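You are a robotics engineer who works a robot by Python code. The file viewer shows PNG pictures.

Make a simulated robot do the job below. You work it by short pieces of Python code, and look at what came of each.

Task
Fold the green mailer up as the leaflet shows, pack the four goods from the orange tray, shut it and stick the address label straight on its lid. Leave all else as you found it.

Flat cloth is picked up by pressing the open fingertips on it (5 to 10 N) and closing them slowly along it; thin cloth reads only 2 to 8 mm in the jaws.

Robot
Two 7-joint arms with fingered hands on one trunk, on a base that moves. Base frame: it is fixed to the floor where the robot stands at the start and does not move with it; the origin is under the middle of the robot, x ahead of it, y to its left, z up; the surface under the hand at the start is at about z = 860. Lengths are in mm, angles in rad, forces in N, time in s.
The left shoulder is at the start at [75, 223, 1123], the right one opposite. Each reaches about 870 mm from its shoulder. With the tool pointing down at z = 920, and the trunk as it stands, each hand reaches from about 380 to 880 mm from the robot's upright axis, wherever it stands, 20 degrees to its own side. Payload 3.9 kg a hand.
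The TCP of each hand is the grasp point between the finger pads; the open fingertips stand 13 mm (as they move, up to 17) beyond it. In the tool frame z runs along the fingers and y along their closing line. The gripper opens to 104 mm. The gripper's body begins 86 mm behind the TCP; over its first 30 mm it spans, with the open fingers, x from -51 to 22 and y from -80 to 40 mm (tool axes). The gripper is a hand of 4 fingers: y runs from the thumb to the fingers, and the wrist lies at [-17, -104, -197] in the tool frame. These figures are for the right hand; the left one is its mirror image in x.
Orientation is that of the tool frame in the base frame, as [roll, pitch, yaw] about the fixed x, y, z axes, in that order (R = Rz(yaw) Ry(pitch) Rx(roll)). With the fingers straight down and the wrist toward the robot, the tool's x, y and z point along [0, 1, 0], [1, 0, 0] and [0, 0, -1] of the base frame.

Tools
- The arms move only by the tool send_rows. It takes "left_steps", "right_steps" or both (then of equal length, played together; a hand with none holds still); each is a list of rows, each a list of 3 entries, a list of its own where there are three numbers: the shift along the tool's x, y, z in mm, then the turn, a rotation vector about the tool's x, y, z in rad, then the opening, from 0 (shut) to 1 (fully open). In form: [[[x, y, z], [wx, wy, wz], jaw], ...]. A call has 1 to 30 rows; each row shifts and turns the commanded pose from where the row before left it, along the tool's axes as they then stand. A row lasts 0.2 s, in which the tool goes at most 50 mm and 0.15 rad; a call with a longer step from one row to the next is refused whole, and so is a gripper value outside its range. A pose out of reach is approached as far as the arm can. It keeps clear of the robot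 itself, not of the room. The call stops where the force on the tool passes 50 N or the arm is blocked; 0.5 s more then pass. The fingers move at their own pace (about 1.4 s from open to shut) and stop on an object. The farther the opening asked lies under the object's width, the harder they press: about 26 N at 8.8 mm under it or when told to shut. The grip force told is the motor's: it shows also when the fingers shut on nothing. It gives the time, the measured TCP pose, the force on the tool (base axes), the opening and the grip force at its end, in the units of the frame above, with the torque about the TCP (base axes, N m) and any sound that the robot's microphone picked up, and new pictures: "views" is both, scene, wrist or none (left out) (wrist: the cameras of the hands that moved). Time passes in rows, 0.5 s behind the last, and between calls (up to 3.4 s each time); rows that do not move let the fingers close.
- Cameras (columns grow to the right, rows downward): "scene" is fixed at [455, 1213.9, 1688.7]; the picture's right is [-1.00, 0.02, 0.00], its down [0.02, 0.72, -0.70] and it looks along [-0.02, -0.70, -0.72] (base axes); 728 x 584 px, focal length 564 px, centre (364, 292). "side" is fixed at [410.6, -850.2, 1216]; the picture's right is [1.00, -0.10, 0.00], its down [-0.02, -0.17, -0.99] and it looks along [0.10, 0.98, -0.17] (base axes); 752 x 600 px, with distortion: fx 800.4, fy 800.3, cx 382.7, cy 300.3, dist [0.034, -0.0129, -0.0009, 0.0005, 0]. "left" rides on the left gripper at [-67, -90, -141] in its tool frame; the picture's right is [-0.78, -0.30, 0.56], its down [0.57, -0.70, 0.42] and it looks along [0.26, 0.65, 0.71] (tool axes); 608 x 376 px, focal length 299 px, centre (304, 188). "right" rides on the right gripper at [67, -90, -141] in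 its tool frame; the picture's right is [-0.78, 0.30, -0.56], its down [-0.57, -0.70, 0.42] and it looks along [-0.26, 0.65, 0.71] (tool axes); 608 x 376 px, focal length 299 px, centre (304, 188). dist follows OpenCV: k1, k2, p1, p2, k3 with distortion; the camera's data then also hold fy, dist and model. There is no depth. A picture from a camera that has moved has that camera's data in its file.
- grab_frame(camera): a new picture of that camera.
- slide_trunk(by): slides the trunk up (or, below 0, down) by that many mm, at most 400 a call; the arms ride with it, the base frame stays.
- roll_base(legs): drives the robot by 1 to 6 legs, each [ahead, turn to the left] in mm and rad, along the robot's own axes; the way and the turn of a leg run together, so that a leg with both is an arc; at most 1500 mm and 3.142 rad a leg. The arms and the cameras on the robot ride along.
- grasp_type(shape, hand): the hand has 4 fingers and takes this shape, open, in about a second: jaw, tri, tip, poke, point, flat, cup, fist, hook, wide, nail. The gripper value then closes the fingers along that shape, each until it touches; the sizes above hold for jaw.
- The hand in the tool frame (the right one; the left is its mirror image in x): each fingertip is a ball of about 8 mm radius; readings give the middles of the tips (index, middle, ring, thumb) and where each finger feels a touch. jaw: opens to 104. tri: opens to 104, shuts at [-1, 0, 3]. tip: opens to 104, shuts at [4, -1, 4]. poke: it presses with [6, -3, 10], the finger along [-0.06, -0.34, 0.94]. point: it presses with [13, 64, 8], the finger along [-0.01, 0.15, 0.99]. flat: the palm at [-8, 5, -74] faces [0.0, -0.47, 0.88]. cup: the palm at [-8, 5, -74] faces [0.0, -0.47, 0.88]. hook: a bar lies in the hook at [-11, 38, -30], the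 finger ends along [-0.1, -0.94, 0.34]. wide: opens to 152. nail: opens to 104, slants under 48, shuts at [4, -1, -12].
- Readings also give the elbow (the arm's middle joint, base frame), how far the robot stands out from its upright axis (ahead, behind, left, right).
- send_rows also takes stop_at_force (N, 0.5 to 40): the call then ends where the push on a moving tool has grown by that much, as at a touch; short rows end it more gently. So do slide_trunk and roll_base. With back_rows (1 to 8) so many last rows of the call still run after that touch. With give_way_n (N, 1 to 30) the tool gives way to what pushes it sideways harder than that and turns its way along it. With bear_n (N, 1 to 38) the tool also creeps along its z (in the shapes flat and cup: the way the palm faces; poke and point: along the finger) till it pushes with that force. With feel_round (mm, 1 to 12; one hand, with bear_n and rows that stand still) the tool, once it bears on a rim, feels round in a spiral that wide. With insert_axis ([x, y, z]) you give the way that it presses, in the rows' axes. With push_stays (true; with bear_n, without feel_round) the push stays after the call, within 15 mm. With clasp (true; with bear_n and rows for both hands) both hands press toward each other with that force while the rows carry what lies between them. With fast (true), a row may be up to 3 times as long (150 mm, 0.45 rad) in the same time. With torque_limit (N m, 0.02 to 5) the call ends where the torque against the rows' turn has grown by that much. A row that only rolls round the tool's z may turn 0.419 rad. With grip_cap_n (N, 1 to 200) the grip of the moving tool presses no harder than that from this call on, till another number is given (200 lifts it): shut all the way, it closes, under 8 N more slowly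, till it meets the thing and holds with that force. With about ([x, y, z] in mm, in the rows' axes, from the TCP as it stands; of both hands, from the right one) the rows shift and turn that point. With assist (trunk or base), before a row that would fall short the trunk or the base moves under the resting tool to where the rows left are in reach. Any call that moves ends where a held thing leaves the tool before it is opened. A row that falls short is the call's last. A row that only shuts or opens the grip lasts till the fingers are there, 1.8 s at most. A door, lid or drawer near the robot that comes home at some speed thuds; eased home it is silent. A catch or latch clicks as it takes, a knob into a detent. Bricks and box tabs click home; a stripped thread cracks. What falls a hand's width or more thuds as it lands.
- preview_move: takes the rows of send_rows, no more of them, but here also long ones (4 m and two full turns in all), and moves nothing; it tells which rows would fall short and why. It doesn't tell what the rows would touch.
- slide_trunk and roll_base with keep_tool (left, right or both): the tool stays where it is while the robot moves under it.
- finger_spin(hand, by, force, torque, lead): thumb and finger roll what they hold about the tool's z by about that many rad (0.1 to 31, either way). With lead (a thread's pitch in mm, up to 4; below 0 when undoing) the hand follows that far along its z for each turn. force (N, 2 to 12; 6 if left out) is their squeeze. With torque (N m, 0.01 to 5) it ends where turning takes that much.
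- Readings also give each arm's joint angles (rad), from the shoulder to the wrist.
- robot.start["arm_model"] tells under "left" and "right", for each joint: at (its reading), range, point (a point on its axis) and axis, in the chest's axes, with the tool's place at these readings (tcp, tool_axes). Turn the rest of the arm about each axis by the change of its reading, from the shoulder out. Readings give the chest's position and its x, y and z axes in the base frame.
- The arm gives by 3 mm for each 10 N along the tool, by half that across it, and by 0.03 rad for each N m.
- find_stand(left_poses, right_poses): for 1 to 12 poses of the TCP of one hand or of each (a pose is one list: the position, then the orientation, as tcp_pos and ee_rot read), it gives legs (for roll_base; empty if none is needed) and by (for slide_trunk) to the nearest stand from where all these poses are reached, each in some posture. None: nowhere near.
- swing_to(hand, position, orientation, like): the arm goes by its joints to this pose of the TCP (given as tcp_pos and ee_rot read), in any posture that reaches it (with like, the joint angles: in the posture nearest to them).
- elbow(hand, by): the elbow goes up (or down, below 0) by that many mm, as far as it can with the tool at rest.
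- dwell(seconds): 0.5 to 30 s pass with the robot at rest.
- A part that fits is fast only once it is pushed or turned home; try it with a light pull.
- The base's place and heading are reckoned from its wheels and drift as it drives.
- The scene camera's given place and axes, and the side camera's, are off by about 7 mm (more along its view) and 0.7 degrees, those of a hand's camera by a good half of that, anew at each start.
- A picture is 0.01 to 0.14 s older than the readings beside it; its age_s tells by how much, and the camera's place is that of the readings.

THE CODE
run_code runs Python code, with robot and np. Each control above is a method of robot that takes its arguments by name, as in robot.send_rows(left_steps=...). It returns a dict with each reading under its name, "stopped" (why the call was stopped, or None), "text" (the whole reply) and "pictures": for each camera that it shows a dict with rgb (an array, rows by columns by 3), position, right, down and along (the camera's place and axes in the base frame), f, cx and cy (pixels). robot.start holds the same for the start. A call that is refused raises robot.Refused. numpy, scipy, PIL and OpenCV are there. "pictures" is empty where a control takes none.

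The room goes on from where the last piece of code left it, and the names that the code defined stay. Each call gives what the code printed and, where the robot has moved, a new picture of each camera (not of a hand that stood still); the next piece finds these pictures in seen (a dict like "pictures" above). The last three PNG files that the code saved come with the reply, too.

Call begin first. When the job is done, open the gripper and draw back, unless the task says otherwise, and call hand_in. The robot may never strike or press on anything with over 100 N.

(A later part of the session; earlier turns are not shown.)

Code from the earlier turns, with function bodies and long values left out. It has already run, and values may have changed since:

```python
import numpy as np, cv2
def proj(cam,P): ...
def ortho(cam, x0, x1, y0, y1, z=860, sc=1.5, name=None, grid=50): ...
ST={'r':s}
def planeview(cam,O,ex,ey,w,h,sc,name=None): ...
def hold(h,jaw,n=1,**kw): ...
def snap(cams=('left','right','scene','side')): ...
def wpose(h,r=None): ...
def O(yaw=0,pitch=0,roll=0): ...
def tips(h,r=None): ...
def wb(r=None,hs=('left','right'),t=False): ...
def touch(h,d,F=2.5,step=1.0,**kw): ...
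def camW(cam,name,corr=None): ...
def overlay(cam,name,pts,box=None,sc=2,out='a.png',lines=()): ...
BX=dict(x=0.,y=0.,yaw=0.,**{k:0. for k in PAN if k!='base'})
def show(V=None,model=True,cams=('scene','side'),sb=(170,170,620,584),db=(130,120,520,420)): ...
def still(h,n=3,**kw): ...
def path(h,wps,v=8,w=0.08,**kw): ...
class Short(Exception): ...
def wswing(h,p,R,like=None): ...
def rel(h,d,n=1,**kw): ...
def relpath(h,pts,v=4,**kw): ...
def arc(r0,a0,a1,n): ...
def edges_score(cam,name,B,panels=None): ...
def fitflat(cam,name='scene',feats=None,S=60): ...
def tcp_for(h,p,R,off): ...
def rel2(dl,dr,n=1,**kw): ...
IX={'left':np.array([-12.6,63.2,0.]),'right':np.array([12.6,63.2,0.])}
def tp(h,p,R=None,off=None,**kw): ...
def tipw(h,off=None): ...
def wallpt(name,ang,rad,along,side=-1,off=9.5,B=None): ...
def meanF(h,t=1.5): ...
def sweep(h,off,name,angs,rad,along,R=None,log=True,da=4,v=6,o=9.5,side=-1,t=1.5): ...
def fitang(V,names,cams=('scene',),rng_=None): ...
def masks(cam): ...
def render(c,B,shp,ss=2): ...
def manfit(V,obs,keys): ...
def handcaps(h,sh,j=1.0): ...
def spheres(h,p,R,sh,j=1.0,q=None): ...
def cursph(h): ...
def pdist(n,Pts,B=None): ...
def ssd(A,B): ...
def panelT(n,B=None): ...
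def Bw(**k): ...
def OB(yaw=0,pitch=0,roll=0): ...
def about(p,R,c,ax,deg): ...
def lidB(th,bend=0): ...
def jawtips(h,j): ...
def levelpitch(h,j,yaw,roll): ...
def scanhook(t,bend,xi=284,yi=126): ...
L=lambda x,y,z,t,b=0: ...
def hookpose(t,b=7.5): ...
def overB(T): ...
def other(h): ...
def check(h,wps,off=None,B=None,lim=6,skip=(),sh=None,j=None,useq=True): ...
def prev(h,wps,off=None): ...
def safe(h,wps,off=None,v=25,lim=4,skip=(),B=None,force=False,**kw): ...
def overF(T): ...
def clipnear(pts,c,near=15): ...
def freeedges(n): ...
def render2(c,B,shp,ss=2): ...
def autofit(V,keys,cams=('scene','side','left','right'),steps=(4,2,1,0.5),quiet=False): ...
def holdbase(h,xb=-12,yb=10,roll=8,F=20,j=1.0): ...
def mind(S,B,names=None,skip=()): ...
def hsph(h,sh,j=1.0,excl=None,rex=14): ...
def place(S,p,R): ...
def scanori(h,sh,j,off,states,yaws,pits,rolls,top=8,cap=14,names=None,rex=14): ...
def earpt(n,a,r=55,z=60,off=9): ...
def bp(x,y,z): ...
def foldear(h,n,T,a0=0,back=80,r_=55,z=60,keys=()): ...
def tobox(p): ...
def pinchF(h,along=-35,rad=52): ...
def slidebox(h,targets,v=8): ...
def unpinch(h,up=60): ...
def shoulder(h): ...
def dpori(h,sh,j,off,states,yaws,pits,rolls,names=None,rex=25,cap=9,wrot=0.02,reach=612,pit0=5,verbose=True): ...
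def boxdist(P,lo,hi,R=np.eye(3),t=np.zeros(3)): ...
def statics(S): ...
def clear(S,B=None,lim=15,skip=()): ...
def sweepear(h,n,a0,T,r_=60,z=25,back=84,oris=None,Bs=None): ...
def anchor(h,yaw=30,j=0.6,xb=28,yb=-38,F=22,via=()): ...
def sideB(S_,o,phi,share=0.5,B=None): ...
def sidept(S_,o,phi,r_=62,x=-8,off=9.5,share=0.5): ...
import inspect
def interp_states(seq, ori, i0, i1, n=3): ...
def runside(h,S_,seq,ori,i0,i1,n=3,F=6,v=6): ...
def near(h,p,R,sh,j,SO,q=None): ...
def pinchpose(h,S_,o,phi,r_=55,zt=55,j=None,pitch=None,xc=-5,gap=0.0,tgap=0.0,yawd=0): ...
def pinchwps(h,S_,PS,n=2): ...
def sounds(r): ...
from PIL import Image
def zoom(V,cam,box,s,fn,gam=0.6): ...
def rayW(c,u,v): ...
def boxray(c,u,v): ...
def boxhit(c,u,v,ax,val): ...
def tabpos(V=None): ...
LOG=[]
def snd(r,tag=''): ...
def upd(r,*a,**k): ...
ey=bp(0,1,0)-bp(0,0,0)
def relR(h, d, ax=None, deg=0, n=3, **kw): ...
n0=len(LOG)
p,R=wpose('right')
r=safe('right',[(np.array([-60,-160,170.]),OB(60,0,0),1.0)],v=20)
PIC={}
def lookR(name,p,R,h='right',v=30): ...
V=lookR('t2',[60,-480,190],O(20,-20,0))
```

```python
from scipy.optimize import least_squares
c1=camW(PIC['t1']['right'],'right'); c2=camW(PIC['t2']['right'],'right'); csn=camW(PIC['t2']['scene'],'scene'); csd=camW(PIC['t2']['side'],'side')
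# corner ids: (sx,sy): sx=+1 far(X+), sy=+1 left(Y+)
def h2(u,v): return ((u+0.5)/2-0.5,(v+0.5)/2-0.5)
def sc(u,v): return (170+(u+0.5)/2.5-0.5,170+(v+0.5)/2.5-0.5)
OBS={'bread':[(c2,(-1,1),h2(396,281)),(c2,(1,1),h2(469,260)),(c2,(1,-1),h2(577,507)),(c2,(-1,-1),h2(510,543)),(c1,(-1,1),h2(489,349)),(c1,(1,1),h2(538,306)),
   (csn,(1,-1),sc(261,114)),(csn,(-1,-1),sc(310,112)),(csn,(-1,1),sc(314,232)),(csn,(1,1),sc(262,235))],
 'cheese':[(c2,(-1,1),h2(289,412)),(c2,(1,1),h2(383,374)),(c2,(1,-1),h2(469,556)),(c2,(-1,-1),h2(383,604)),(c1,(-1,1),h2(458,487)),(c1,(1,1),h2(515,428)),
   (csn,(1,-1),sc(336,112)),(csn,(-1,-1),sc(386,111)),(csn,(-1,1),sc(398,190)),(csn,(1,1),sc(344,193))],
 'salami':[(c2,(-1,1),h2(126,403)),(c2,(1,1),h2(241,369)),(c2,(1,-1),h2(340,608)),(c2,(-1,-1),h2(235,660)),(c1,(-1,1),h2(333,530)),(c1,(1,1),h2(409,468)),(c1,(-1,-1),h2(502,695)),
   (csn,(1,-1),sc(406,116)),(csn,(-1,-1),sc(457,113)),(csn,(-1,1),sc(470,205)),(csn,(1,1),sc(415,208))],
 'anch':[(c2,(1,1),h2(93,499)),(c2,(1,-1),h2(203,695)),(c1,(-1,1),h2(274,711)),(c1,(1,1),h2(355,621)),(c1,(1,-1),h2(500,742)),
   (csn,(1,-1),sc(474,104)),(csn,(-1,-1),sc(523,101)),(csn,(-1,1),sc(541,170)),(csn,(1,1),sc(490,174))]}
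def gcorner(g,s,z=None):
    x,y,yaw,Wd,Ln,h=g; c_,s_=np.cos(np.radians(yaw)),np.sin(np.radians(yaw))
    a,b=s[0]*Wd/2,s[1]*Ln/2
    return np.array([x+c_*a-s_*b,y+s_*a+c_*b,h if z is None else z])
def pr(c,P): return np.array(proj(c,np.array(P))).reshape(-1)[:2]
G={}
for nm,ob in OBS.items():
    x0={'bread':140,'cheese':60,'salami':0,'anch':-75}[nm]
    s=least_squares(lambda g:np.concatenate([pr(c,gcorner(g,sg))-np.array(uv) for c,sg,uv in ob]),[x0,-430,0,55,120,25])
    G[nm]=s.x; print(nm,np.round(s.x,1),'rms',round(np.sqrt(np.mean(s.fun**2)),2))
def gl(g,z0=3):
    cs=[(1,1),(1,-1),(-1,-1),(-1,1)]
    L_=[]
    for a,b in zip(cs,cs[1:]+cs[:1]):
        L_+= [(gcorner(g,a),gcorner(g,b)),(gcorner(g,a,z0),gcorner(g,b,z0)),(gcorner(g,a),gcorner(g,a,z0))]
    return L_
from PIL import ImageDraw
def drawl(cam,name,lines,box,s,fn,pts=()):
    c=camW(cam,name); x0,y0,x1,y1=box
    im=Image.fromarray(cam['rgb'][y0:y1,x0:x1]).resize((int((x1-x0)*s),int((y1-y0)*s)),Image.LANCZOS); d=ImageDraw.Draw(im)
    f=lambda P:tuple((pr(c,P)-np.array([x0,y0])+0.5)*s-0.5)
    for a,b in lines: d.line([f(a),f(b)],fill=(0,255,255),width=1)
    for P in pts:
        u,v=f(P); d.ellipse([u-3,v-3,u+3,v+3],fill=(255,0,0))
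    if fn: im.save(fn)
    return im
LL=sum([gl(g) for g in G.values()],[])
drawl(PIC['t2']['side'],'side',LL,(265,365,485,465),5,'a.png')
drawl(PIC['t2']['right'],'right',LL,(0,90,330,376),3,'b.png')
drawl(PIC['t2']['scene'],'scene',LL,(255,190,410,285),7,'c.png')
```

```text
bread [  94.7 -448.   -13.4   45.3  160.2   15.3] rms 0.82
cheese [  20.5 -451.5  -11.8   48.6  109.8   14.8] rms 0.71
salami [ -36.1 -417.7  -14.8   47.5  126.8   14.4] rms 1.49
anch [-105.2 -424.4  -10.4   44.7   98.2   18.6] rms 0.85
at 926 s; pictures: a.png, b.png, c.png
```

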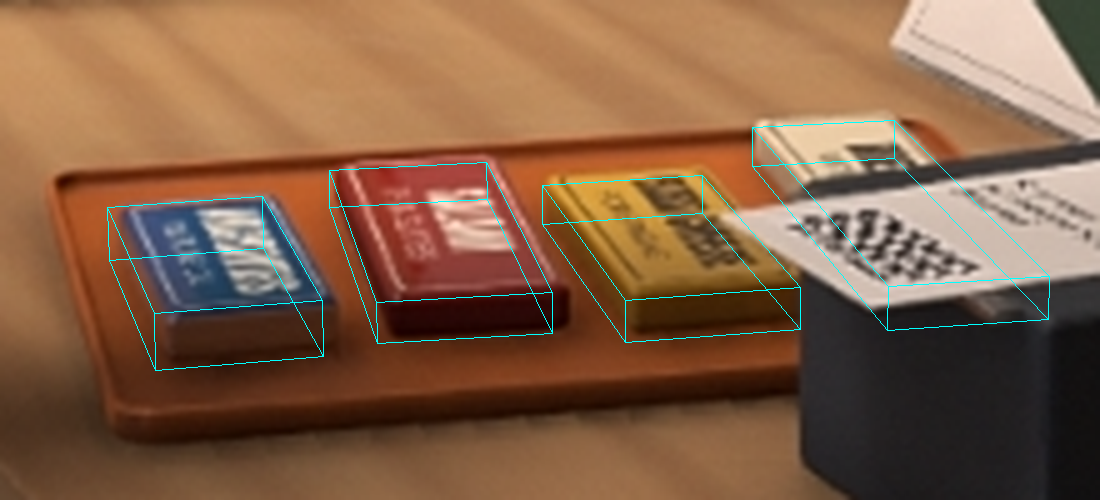

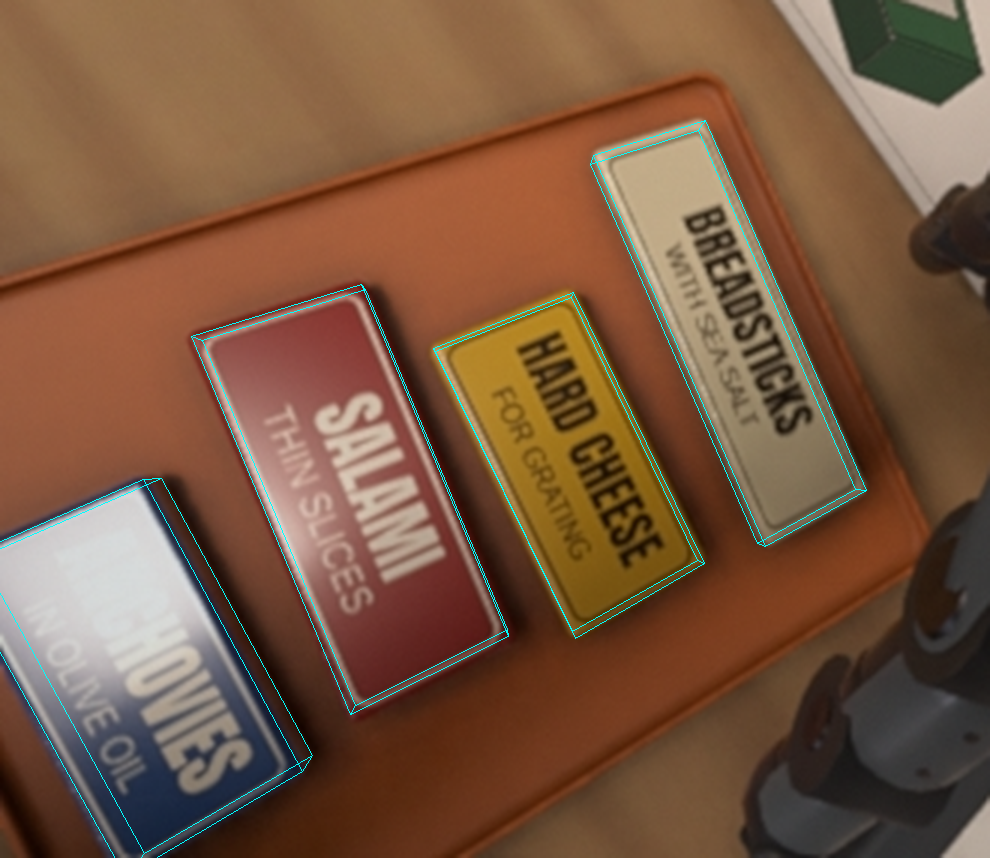

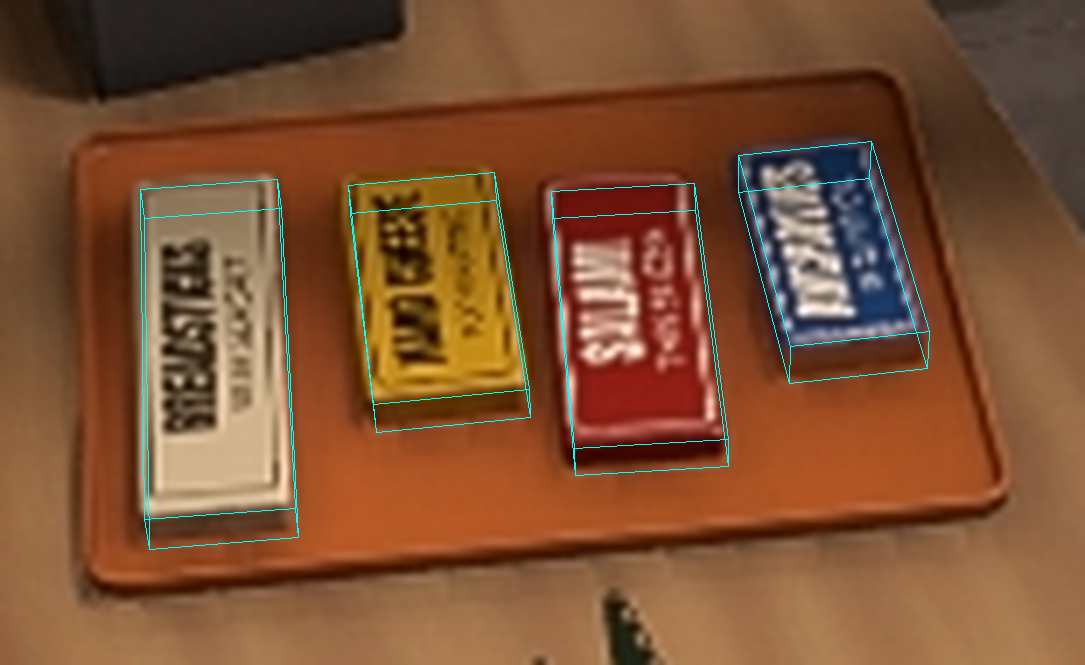

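```python
def whit(c,u,v,z):
    o,d=rayW(c,u,v); return o+d*(z-o[2])/d[2]
def togood(g,P):
    c_,s_=np.cos(np.radians(g[2])),np.sin(np.radians(g[2])); d=np.array(P[:2])-g[:2]
    return np.round([c_*d[0]+s_*d[1],-s_*d[0]+c_*d[1]],1)
for (u,v) in [(735,135),(755,140),(840,385),(860,380),(910,540),(930,535)]:
    P=whit(c2,u/3,90+v/3,8); print((u,v),np.round(P),togood(G['bread'],P))
for (u,v) in [(905,100),(960,300),(1000,480),(78,160),(82,560)]:
    P=whit(csn,255+u/7,190+v/7,8); print((u,v),np.round(P),togood(G['anch'],P),togood(G['bread'],P))
zoom(PIC['t2'],'right',(180,100,330,290),6,'a.png',0.7)
for xx in (-5,0,5,10,15):
    for j in (0.45,0.6):
        R=OB(0,1,0); p=bp(xx,0,14)
        print(xx,j,{k:v[0] for k,v in clear(spheres('right',p,R,'jaw',j),BX,lim=20,skip=('base',)).items()})
```

```text
(735, 135) [ 145. -386.    8.] [34.6 72.4]
(755, 140) [ 151. -392.    8.] [41.7 67.9]
(840, 385) [ 118. -493.    8.] [ 33.  -38.5]
(860, 380) [ 126. -497.    8.] [ 41.9 -40.3]
(910, 540) [ 102. -562.    8.] [  33.9 -109.1]
(930, 535) [ 111. -566.    8.] [  42.9 -111.6]
(905, 100) [-161. -497.    8.] [-41.7 -81.5] [-237.3 -107. ]
(960, 300) [-139. -393.    8.] [-38.6  25. ] [-239.9   -0.5]
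(1000, 480) [-118. -309.    8.] [-33.3 111. ] [-239.    85.7]
(78, 160) [ 112. -561.    8.] [238.2 -95. ] [  42.9 -105.8]
(82, 560) [ 156. -371.    8.] [247.   99.9] [41.5 89.2]
Traceback (most recent call last):
  File "code127", line 15, in <module>
    print(xx,j,{k:v[0] for k,v in clear(spheres('right',p,R,'jaw',j),BX,lim=20,skip=('base',)).items()})
                  ~^^^
TypeError: 'int' object is not subscriptable
at 926 s; pictures: a.png
```

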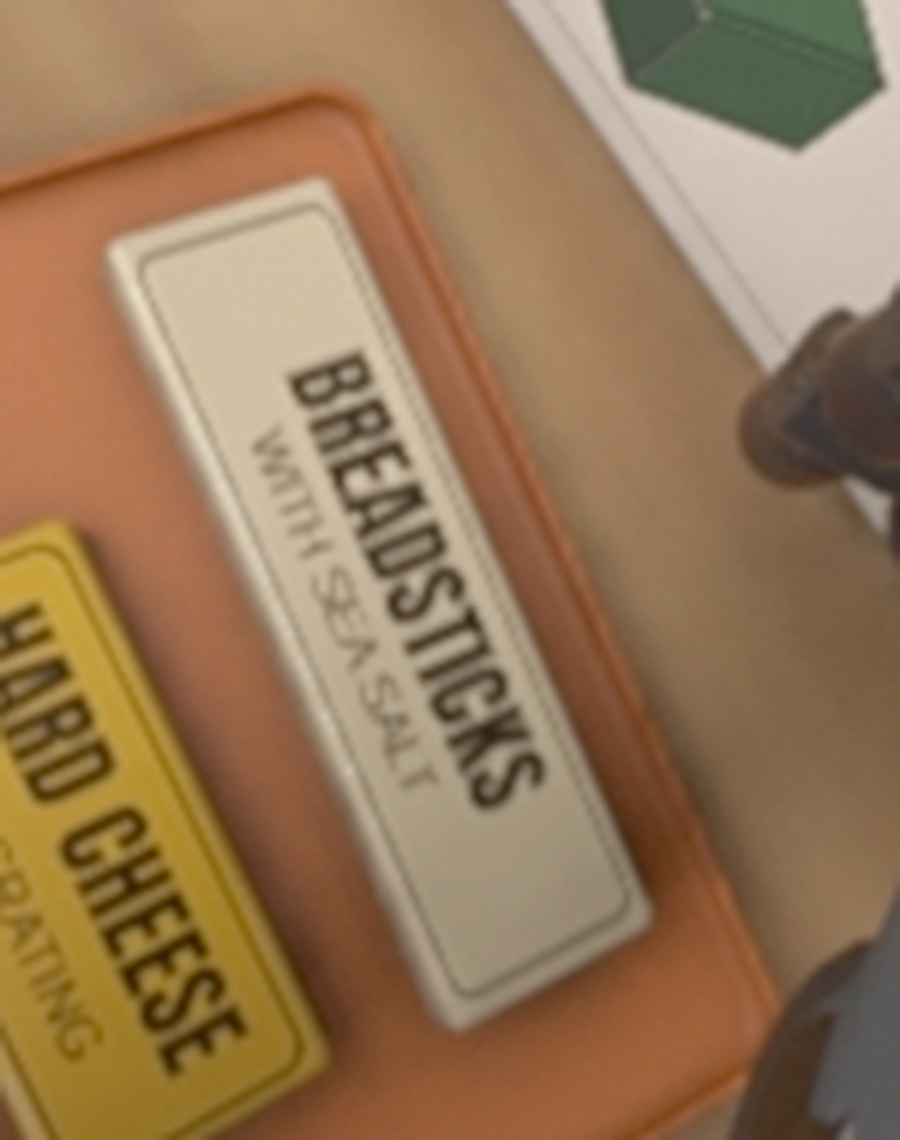

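```python
def cl_(S,B=None,lim=20,skip=()):
    return {k:(v[0] if isinstance(v,tuple) else v) for k,v in clear(S,B,lim=lim,skip=skip).items()}
for xx in (-5,0,5,10,15):
    for j in (0.45,0.6):
        R=OB(0,1,0); p=bp(xx,0,14)
        print(xx,j,cl_(spheres('right',p,R,'jaw',j),BX,skip=('base',)))
g=G['bread']; R=O(g[2],1,0); p=np.array([g[0],g[1],15])
print(cl_(spheres('right',p,R,'jaw',0.52),BX), np.linalg.norm(p+R@np.array([-17,-104,-197])-shoulder('right')))
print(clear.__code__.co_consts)
```

```text
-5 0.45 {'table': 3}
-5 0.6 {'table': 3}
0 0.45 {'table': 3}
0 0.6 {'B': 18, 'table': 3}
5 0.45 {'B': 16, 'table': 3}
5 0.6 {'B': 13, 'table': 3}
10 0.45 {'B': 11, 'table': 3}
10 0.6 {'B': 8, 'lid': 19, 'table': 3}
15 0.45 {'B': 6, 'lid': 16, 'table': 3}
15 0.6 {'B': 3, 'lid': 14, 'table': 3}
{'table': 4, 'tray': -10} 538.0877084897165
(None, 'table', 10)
at 926 s; pictures: none, as the robot has not moved
```

```python
def gp(g,dx=0,dy=0,z=15):
    c_,s_=np.cos(np.radians(g[2])),np.sin(np.radians(g[2]))
    return np.array([g[0]+c_*dx-s_*dy,g[1]+s_*dx+c_*dy,z])
g=G['bread']; Rg=O(g[2],1.0,0)
r=safe('right',[(gp(g,-1,3,110),Rg,0.53),(gp(g,-1,3,38),Rg,0.53)],v=20,lim=3)
r=still('right',3); wb(hs=('right',),t=True)
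print([togood(g,t) for t in tips('right')])
V=snap()
drawl(V['right'],'right',sum([gl(g_) for g_ in G.values()],[]),(0,0,608,376),2,'a.png');
```

```text
check right: other arm 329, ik 0.001, margin 0.31, q_end [0.33, 0.63, -0.05, 1.46, 0.43, -1.14, 0.35] {'tray': (-8, 1, None)}
Traceback (most recent call last):
  File "code129", line 6, in <module>
    r=safe('right',[(gp(g,-1,3,110),Rg,0.53),(gp(g,-1,3,38),Rg,0.53)],v=20,lim=3)
  File "code51", line 13, in safe
    if (w or dm<15) and not force: raise Short('not clear')
                                   ^^^^^^^^^^^^^^^^^^^^^^^^
Short: not clear
at 926 s; pictures: none, as the robot has not moved
```

```python
r=safe('right',[(gp(g,-1,3,110),Rg,0.53),(gp(g,-1,3,38),Rg,0.53)],v=20,lim=3,skip=('tray',))
r=still('right',3); wb(hs=('right',),t=True)
print([togood(g,t) for t in tips('right')])
V=snap()
drawl(V['right'],'right',sum([gl(g_) for g_ in G.values()],[]),(0,0,608,376),2,'a.png');
```

```text
check right: other arm 329, ik 0.001, margin 0.31, q_end [0.33, 0.63, -0.05, 1.46, 0.43, -1.14, 0.35] {}
 r: p=[95.0, -444.7, 38.5] ypr=[-13.3, 1.2, -0.1] F=[-0.3, -0.8, -0.9] op=54.8 g=0.0 q=[0.34, 0.63, -0.05, 1.46, 0.42, -1.14, 0.34]
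    tips [[130.2, -442.8, 35.7], [126.9, -463.4, 35.8], [122.0, -484.5, 39.5], [60.3, -436.7, 34.7]]
   | left_mean force: [-0.06, -0.23, 0.01]
   | right_mean force: [-0.05, -0.05, 0.07]
[array([33.4, 13.2]), array([34.9, -7.6]), array([ 35. , -29.3]), array([-36.1,   3. ])]
at 929 s; pictures: scene, right, side, a.png
```

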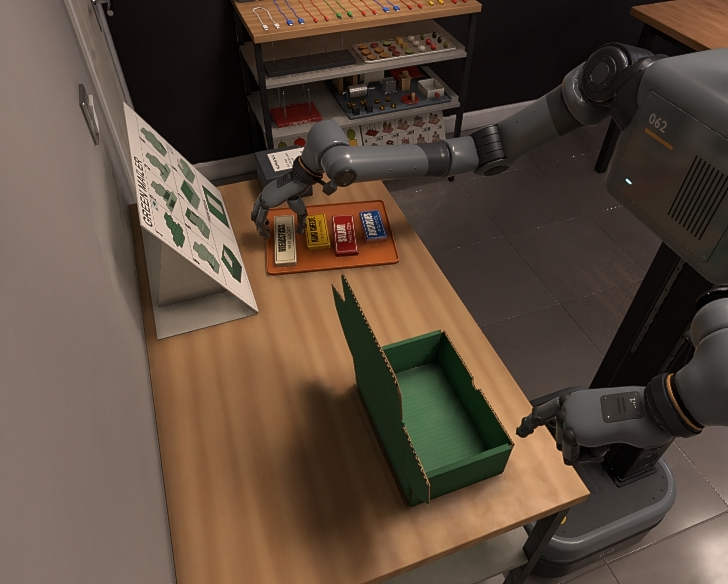

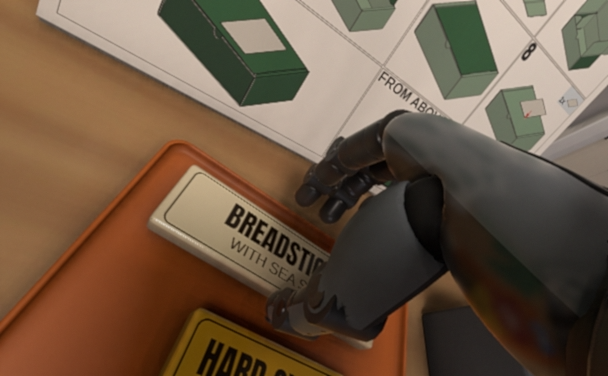

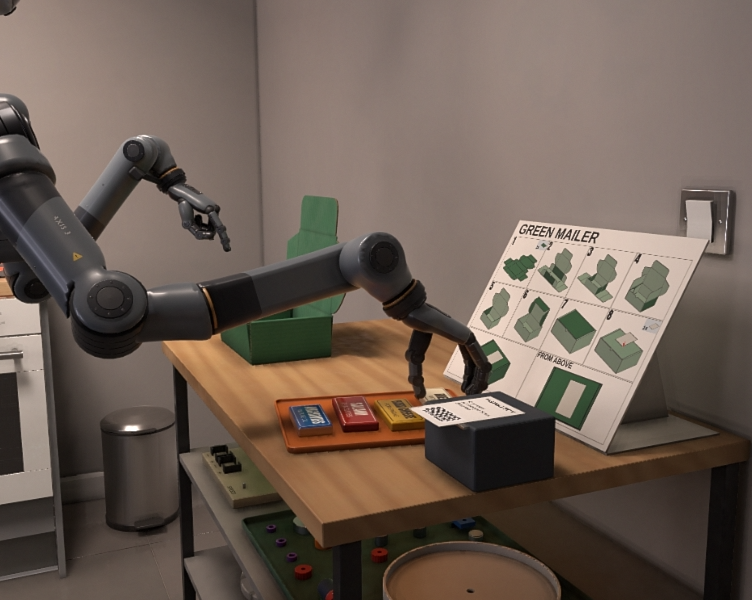

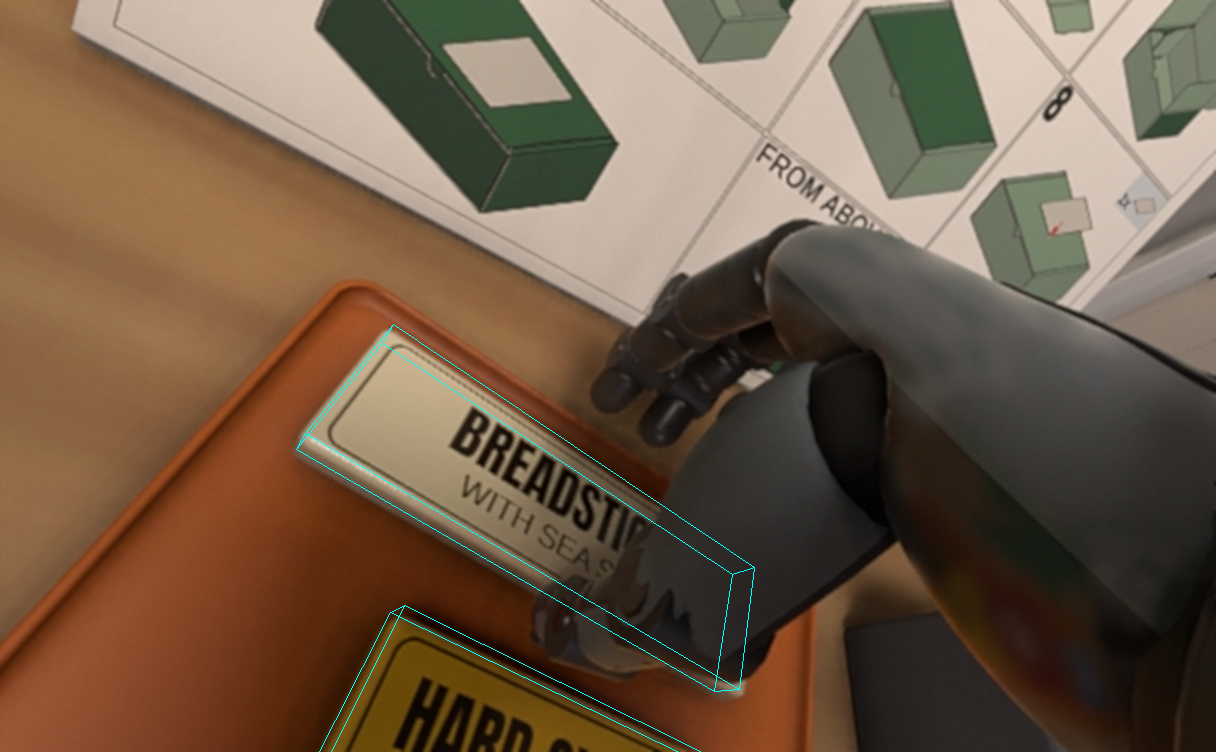

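```python
r=rel('right',gp(g,-1.5,0,0)-gp(g,0,0,0),n=1)
r=touch('right',[0,0,-26],F=2.5,step=1.2); r=still('right',2); wb(hs=('right',),t=True)
```

```text
r: p=[93.9, -445.0, 21.1] ypr=[-13.4, 1.3, -0.1] F=[-0.5, 0.2, 1.4] op=54.8 g=0.0 q=[0.32, 0.61, -0.05, 1.44, 0.41, -1.1, 0.34]
    tips [[129.2, -443.2, 18.3], [125.8, -463.8, 18.5], [120.8, -484.9, 22.2], [59.2, -437.0, 17.2]]
   | left_mean force: [-0.1, 0.19, -0.23]
   | right_mean force: [0.27, 0.19, 0.95]
   | right_touch: [[14.3, 37.4, 12.9], -, -, -]
at 934 s; pictures: scene, right, side
```

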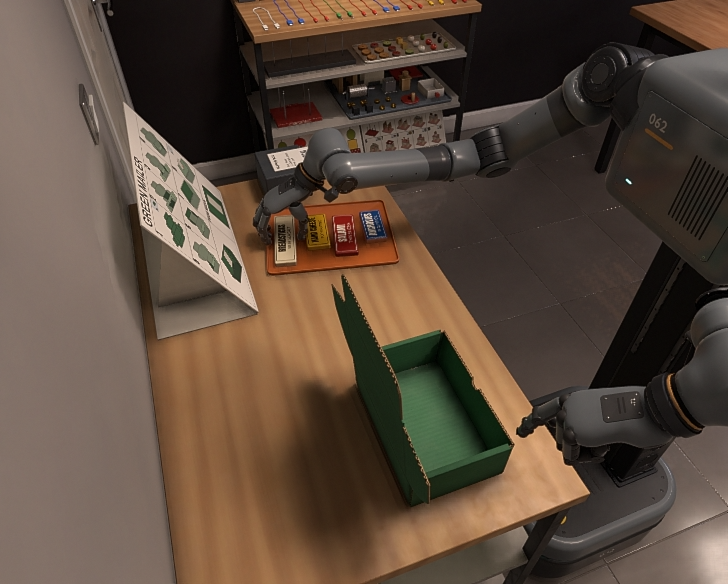

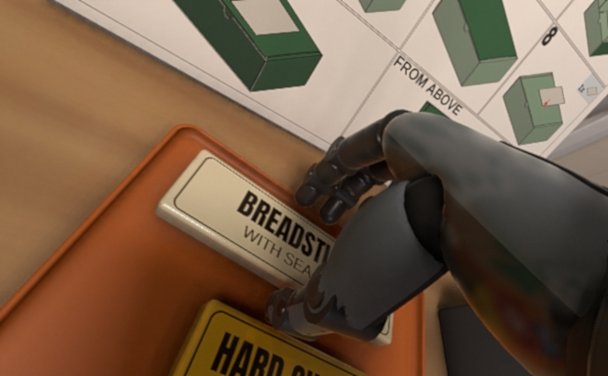

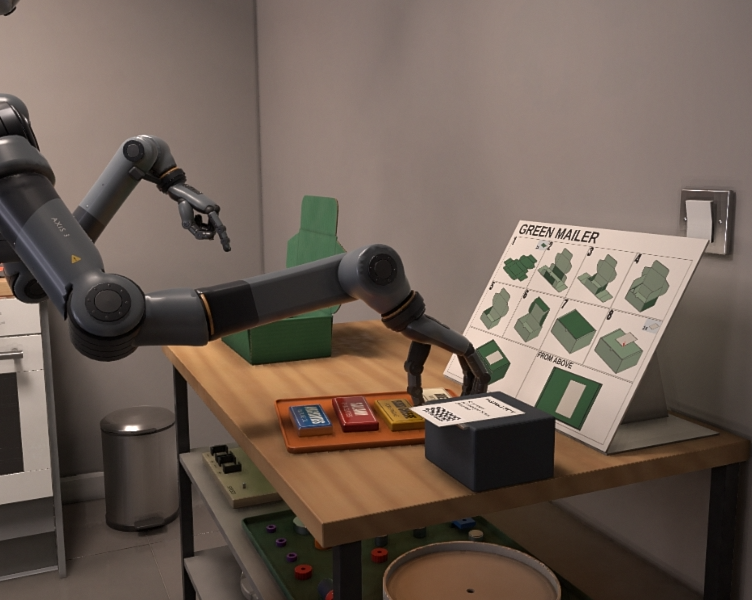

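```python
p,R=wpose('right')
d=gp(g,-1,0,0)-gp(g,0,0,0)
r=path('right',[(p+d*1.0+[0,0,0.3],R,0.495),(p+d*2.5+[0,0,0.3],R,0.46)],v=5); r=still('right',2); wb(hs=('right',),t=True)
r=touch('right',[0,0,-8],F=2.5,step=0.8); r=still('right',2); wb(hs=('right',),t=True)
r=rel('right',[0,0,1.0],n=1)
r=hold('right',0.0,n=6,grip_cap_n=12); wb(hs=('right',),t=True)
```

```text
r: p=[92.1, -444.5, 20.4] ypr=[-13.3, 1.1, 0.0] F=[-0.0, -0.1, -0.1] op=48.7 g=0.1 q=[0.32, 0.61, -0.05, 1.44, 0.41, -1.11, 0.34]
    tips [[125.3, -442.5, 17.1], [120.5, -462.8, 17.1], [116.7, -483.0, 20.2], [60.5, -437.0, 16.5]]
   | left_mean force: [0.17, -0.14, -0.13]
   | right_mean force: [0.25, -0.35, -0.27]
 r: p=[91.5, -443.6, 17.7] ypr=[-13.3, 1.1, 0.0] F=[0.1, 0.3, 0.9] op=48.0 g=0.0 q=[0.32, 0.61, -0.06, 1.44, 0.4, -1.1, 0.34]
    tips [[124.1, -440.7, 14.8], [119.9, -461.8, 14.4], [116.1, -482.1, 17.5], [59.8, -436.0, 13.8]]
   | left_mean force: [-0.12, 0.21, 0.12]
   | right_mean force: [-0.04, 0.22, 0.9]
   | right_touch: [-, -, -, [3.5, -36.9, 12.7]]
 r: p=[92.2, -443.4, 18.1] ypr=[-13.4, 1.3, -0.1] F=[0.3, -0.3, -0.2] op=38.9 g=11.4 q=[0.31, 0.61, -0.06, 1.44, 0.4, -1.1, 0.34]
    tips [[120.6, -441.1, 14.5], [116.7, -461.2, 14.0], [112.2, -480.1, 18.6], [63.8, -437.3, 14.0]]
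   | left_mean force: [-0.14, -0.05, 0.19]
   | right_mean force: [-0.19, 0.14, 0.2]
   | right_touch: [[8.2, 22.4, 4.0], [-11.4, 22.1, 4.0], [-32.4, 21.7, 1.3], [-1.1, -23.5, 2.8]]
at 941 s; pictures: scene, right, side
```

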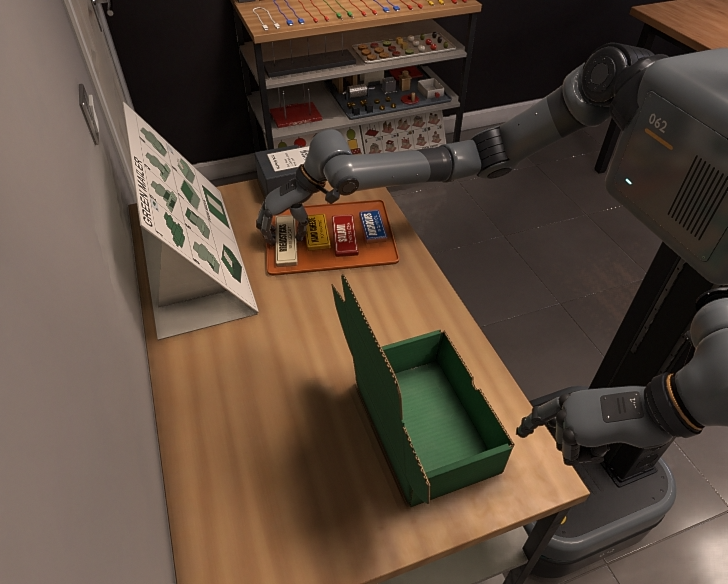

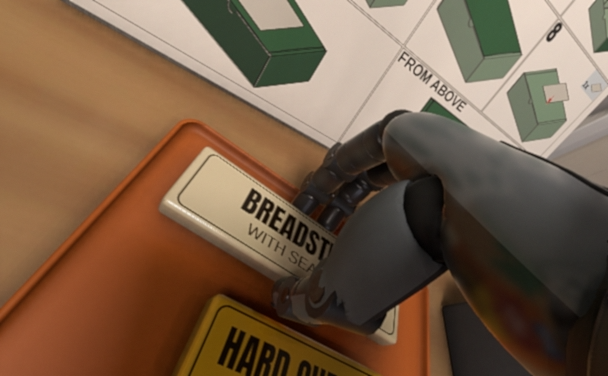

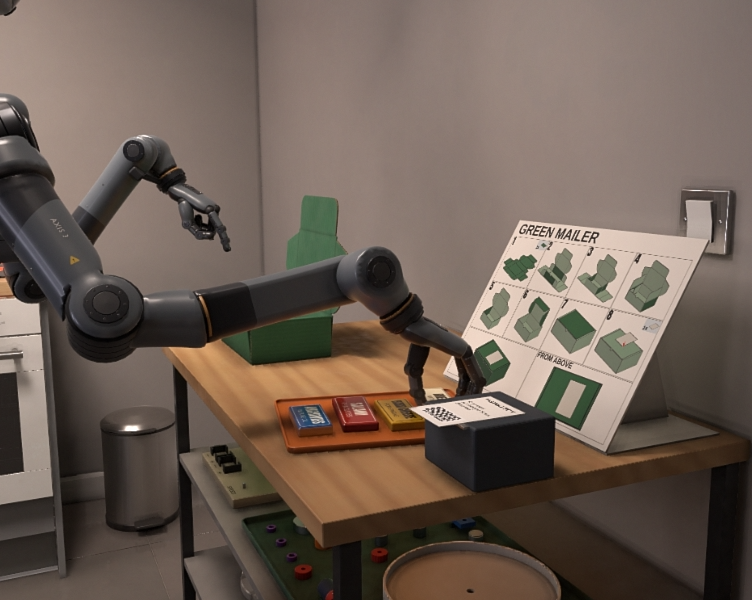

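```python
r=rel('right',[0,0,24],n=4); r=still('right',3); wb(hs=('right',),t=True); print(meanF('right'))
p,R=wpose('right')
Rb=OB(0,1.2,0)
r=safe('right',[(np.array([p[0]-15,p[1],125]),R),(np.array([-15,-330,140.]),O(-5,1.2,0)),(bp(-3,-100,140),Rb),(bp(0,3,135),Rb)],v=20,lim=5,skip=('tray',))
r=still('right',2); wb(hs=('right',),t=True)
V=snap(); show(V,cams=('scene','hands'))
```

```text
r: p=[91.3, -444.6, 42.0] ypr=[-13.3, 1.2, -0.1] F=[-0.3, 0.2, -1.1] op=39.0 g=12.6 q=[0.32, 0.63, -0.04, 1.49, 0.42, -1.16, 0.35]
    tips [[119.6, -442.2, 38.4], [115.8, -462.3, 37.8], [111.3, -481.3, 42.5], [62.9, -438.5, 38.0]]
   | left_mean force: [-0.21, -0.35, 0.05]
   | right_mean force: [0.27, 0.1, -0.21]
   | right_touch: [[9.2, 22.4, 4.1], [-11.4, 21.7, 4.2], [-32.1, 21.9, 1.3], [-0.4, -22.9, 3.5]]
[-0.11181664  0.33165801 -0.24      ]
check right: other arm 66, ik 0.001, margin 0.27, q_end [0.67, 0.06, -0.83, 1.73, -0.02, -1.72, 1.02] {}
 r: p=[-5.9, 79.7, 136.9] ypr=[0.0, 1.3, 0.4] F=[-1.0, -1.4, 0.4] op=39.0 g=12.1 q=[0.8, 0.21, -0.94, 1.77, 0.17, -1.71, 1.18]
    tips [[21.2, 88.5, 133.4], [22.2, 68.1, 132.7], [22.2, 48.6, 137.1], [-34.9, 79.1, 132.8]]
   | left_mean force: [-0.3, 0.18, -0.07]
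   | right_mean force: [-0.39, 0.01, -0.44]
   | right_touch: [[8.7, 22.3, 4.2], [-11.4, 23.0, 4.3], [-31.8, 21.6, 1.5], [-0.2, -23.0, 2.6]]
at 953 s; pictures: scene, right, side, a.png, c.png
```

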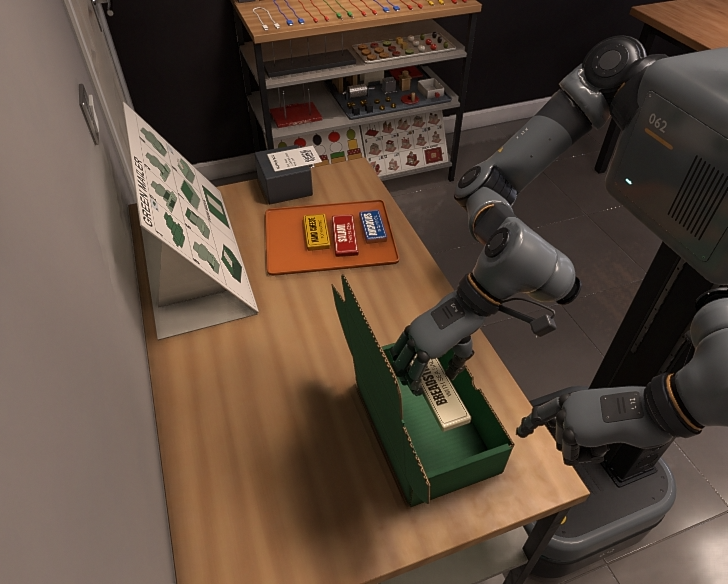

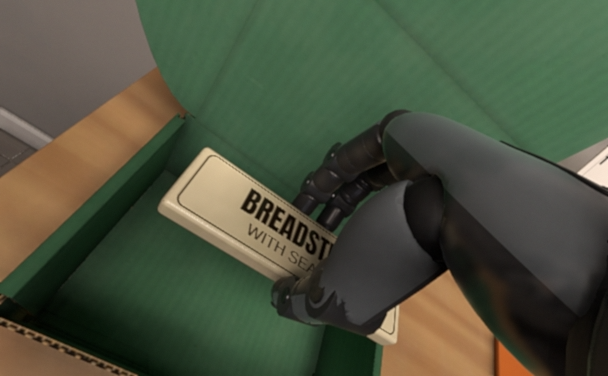

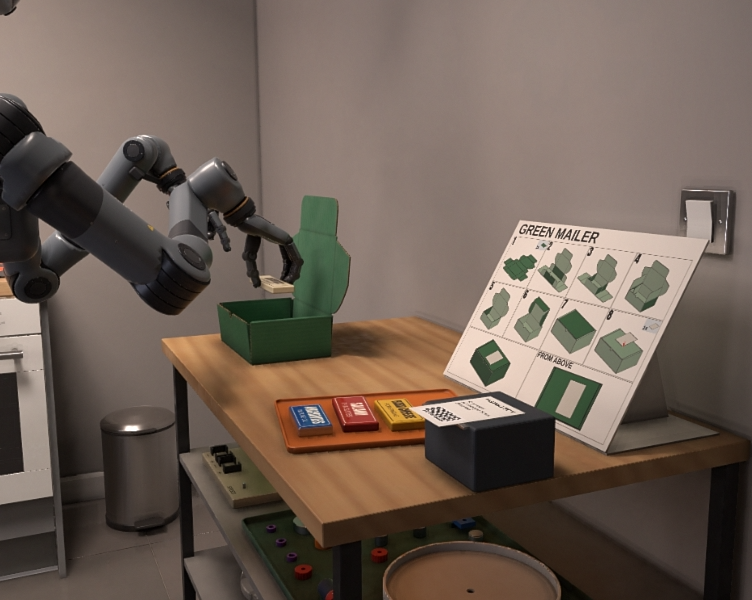

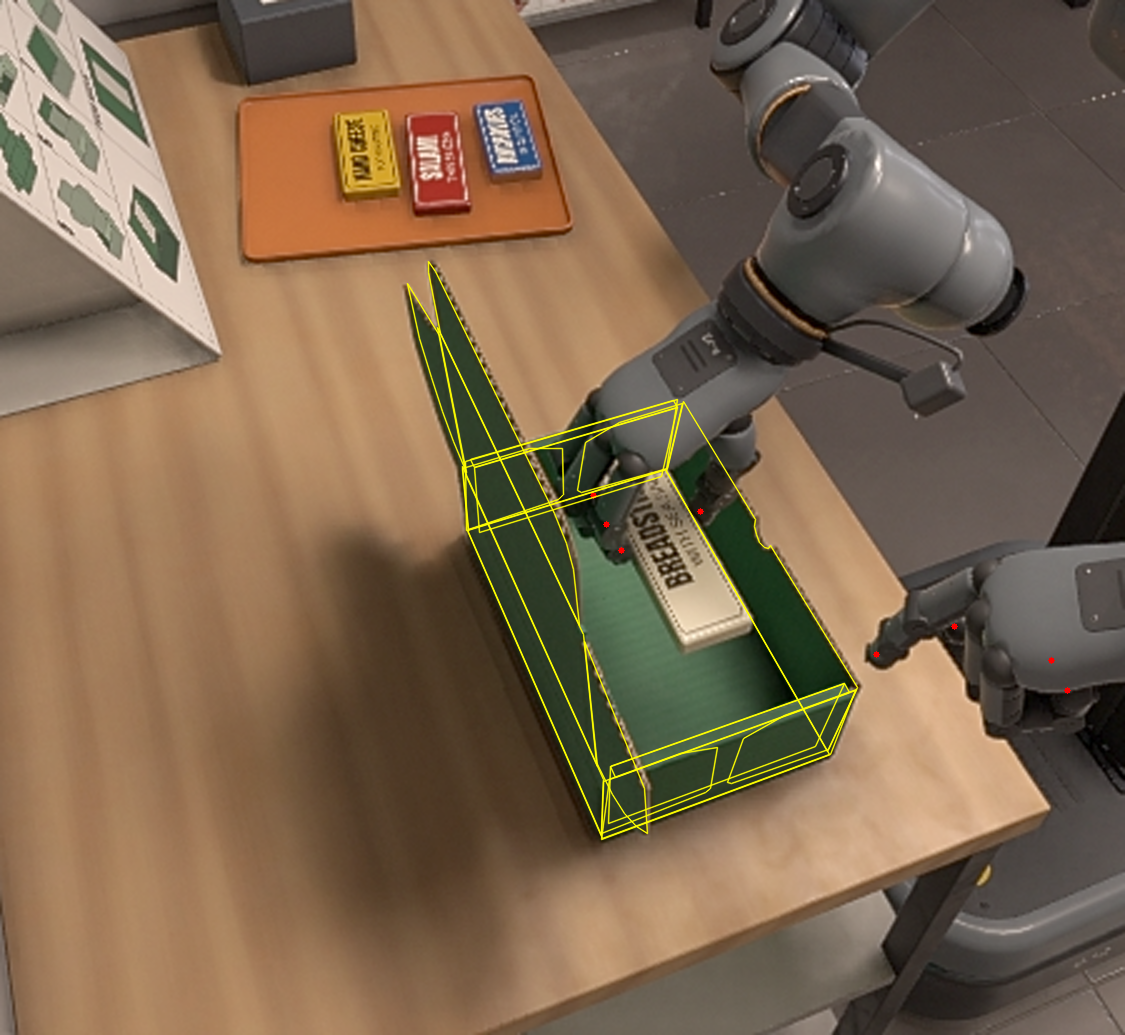

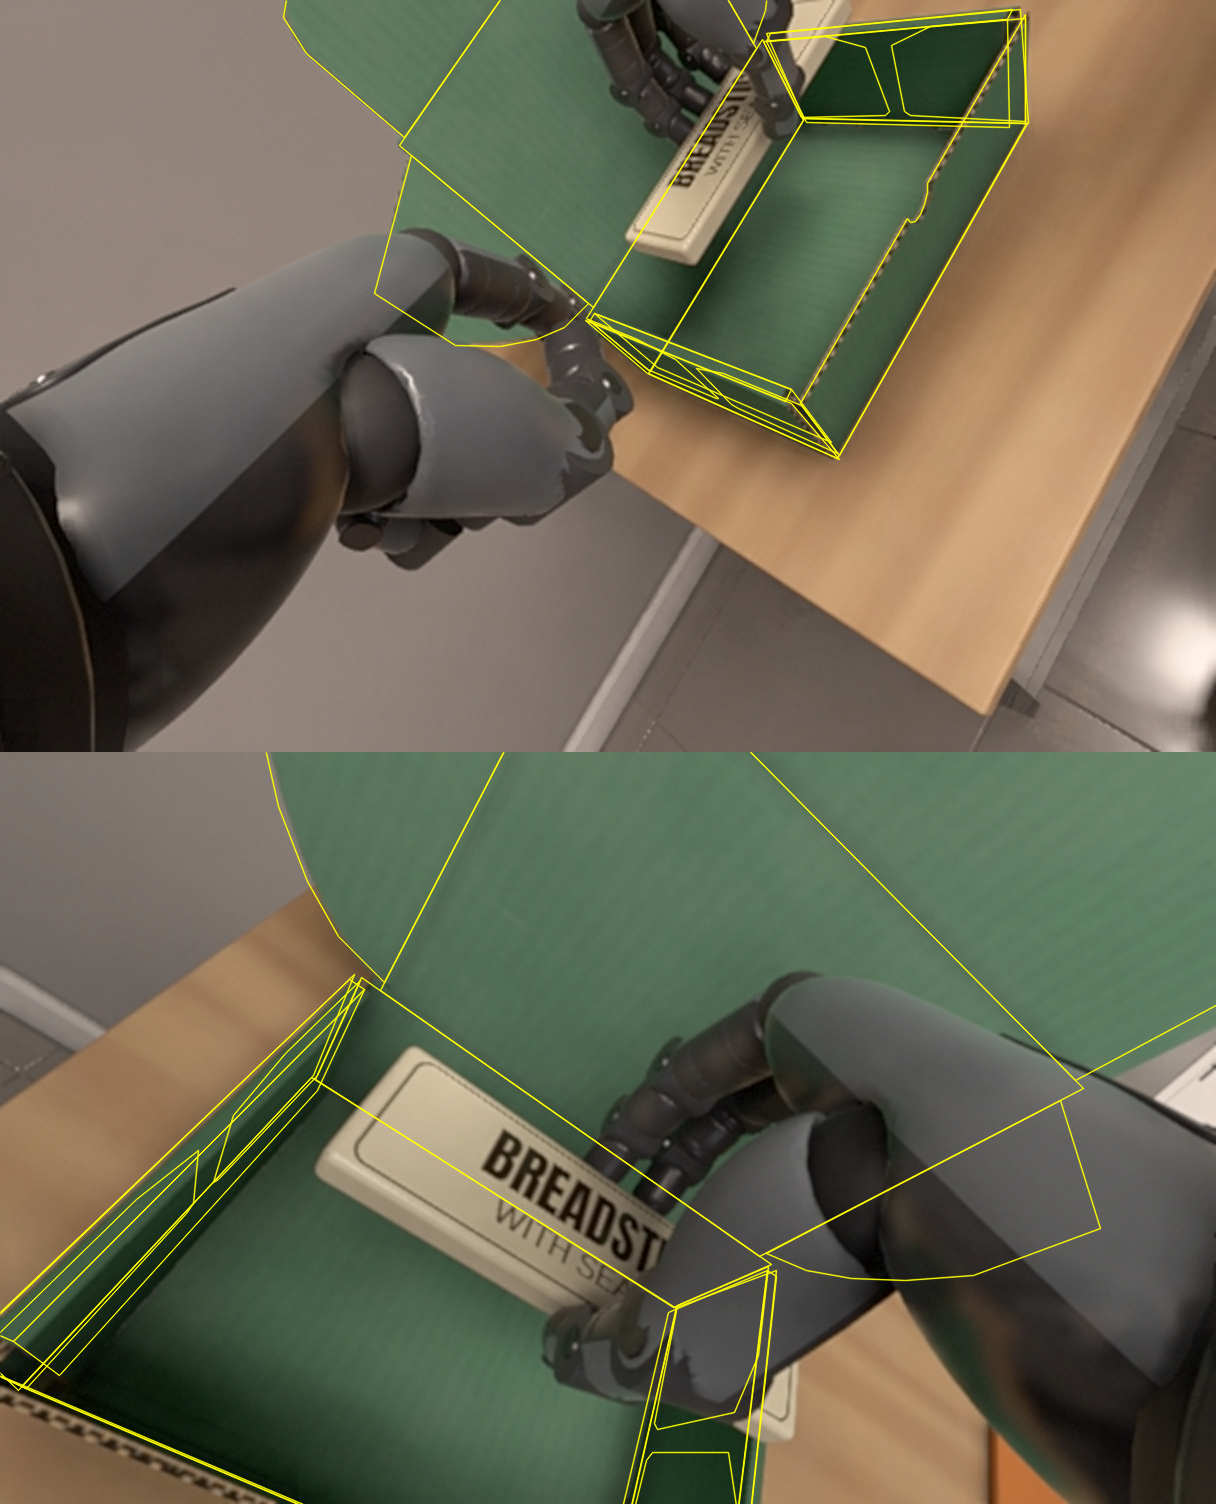

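```python
def setdown(h,z_fast,dj=0.12,up=125,jopen=None,zmax=16):
    p,R=wpose(h)
    r=path(h,[(np.array([p[0],p[1],z_fast]),R)],v=8,stop_at_force=4); 
    if r['stopped']: print('early stop'); wb(hs=(h,),t=True); return False
    r=touch(h,[0,0,-zmax],F=2.0,step=0.8); r=still(h,2); wb(hs=(h,),t=True)
    return True
def release(h,j,up=135):
    r=hold(h,j,n=4); r=still(h,2); wb(hs=(h,),t=True)
    p,R=wpose(h)
    r=path(h,[(np.array([p[0],p[1],p[2]+25]),R,j)],v=5,stop_at_force=4)
    r=path(h,[(np.array([p[0]-6,p[1],up]),R,j)],v=15,stop_at_force=5); print(r['stopped'])
r=path('right',[(bp(2,3,110),Rb)],v=10)
if setdown('right',26): release('right',0.54)
V=snap(); show(V,cams=('scene',))
```

```text
r: p=[-3.3, 78.5, 18.0] ypr=[0.1, 1.1, -0.1] F=[0.0, -0.2, 1.4] op=38.3 g=12.0 q=[0.68, 0.22, -1.08, 1.59, 0.06, -1.46, 1.27]
    tips [[23.8, 87.3, 14.3], [23.5, 67.1, 14.0], [25.2, 46.1, 16.8], [-32.3, 77.8, 14.1]]
   | left_mean force: [-0.04, 0.19, -0.23]
   | right_mean force: [0.12, -0.68, 0.98]
   | right_touch: [[8.3, 21.4, 3.2], [-12.2, 20.9, 3.6], [-32.2, 20.8, 0.8], [0.0, -23.0, 2.6]]
 r: p=[-3.2, 78.6, 17.7] ypr=[0.1, 1.1, -0.1] F=[-0.6, 0.1, -0.3] op=56.9 g=0.1 q=[0.68, 0.22, -1.08, 1.59, 0.06, -1.45, 1.27]
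    tips [[33.0, 87.8, 14.4], [33.9, 67.9, 14.7], [33.0, 45.9, 17.5], [-40.2, 78.5, 14.8]]
   | left_mean force: [0.08, -0.18, -0.18]
   | right_mean force: [-0.2, 0.17, 0.01]
None
at 969 s; pictures: scene, right, side, a.png
```

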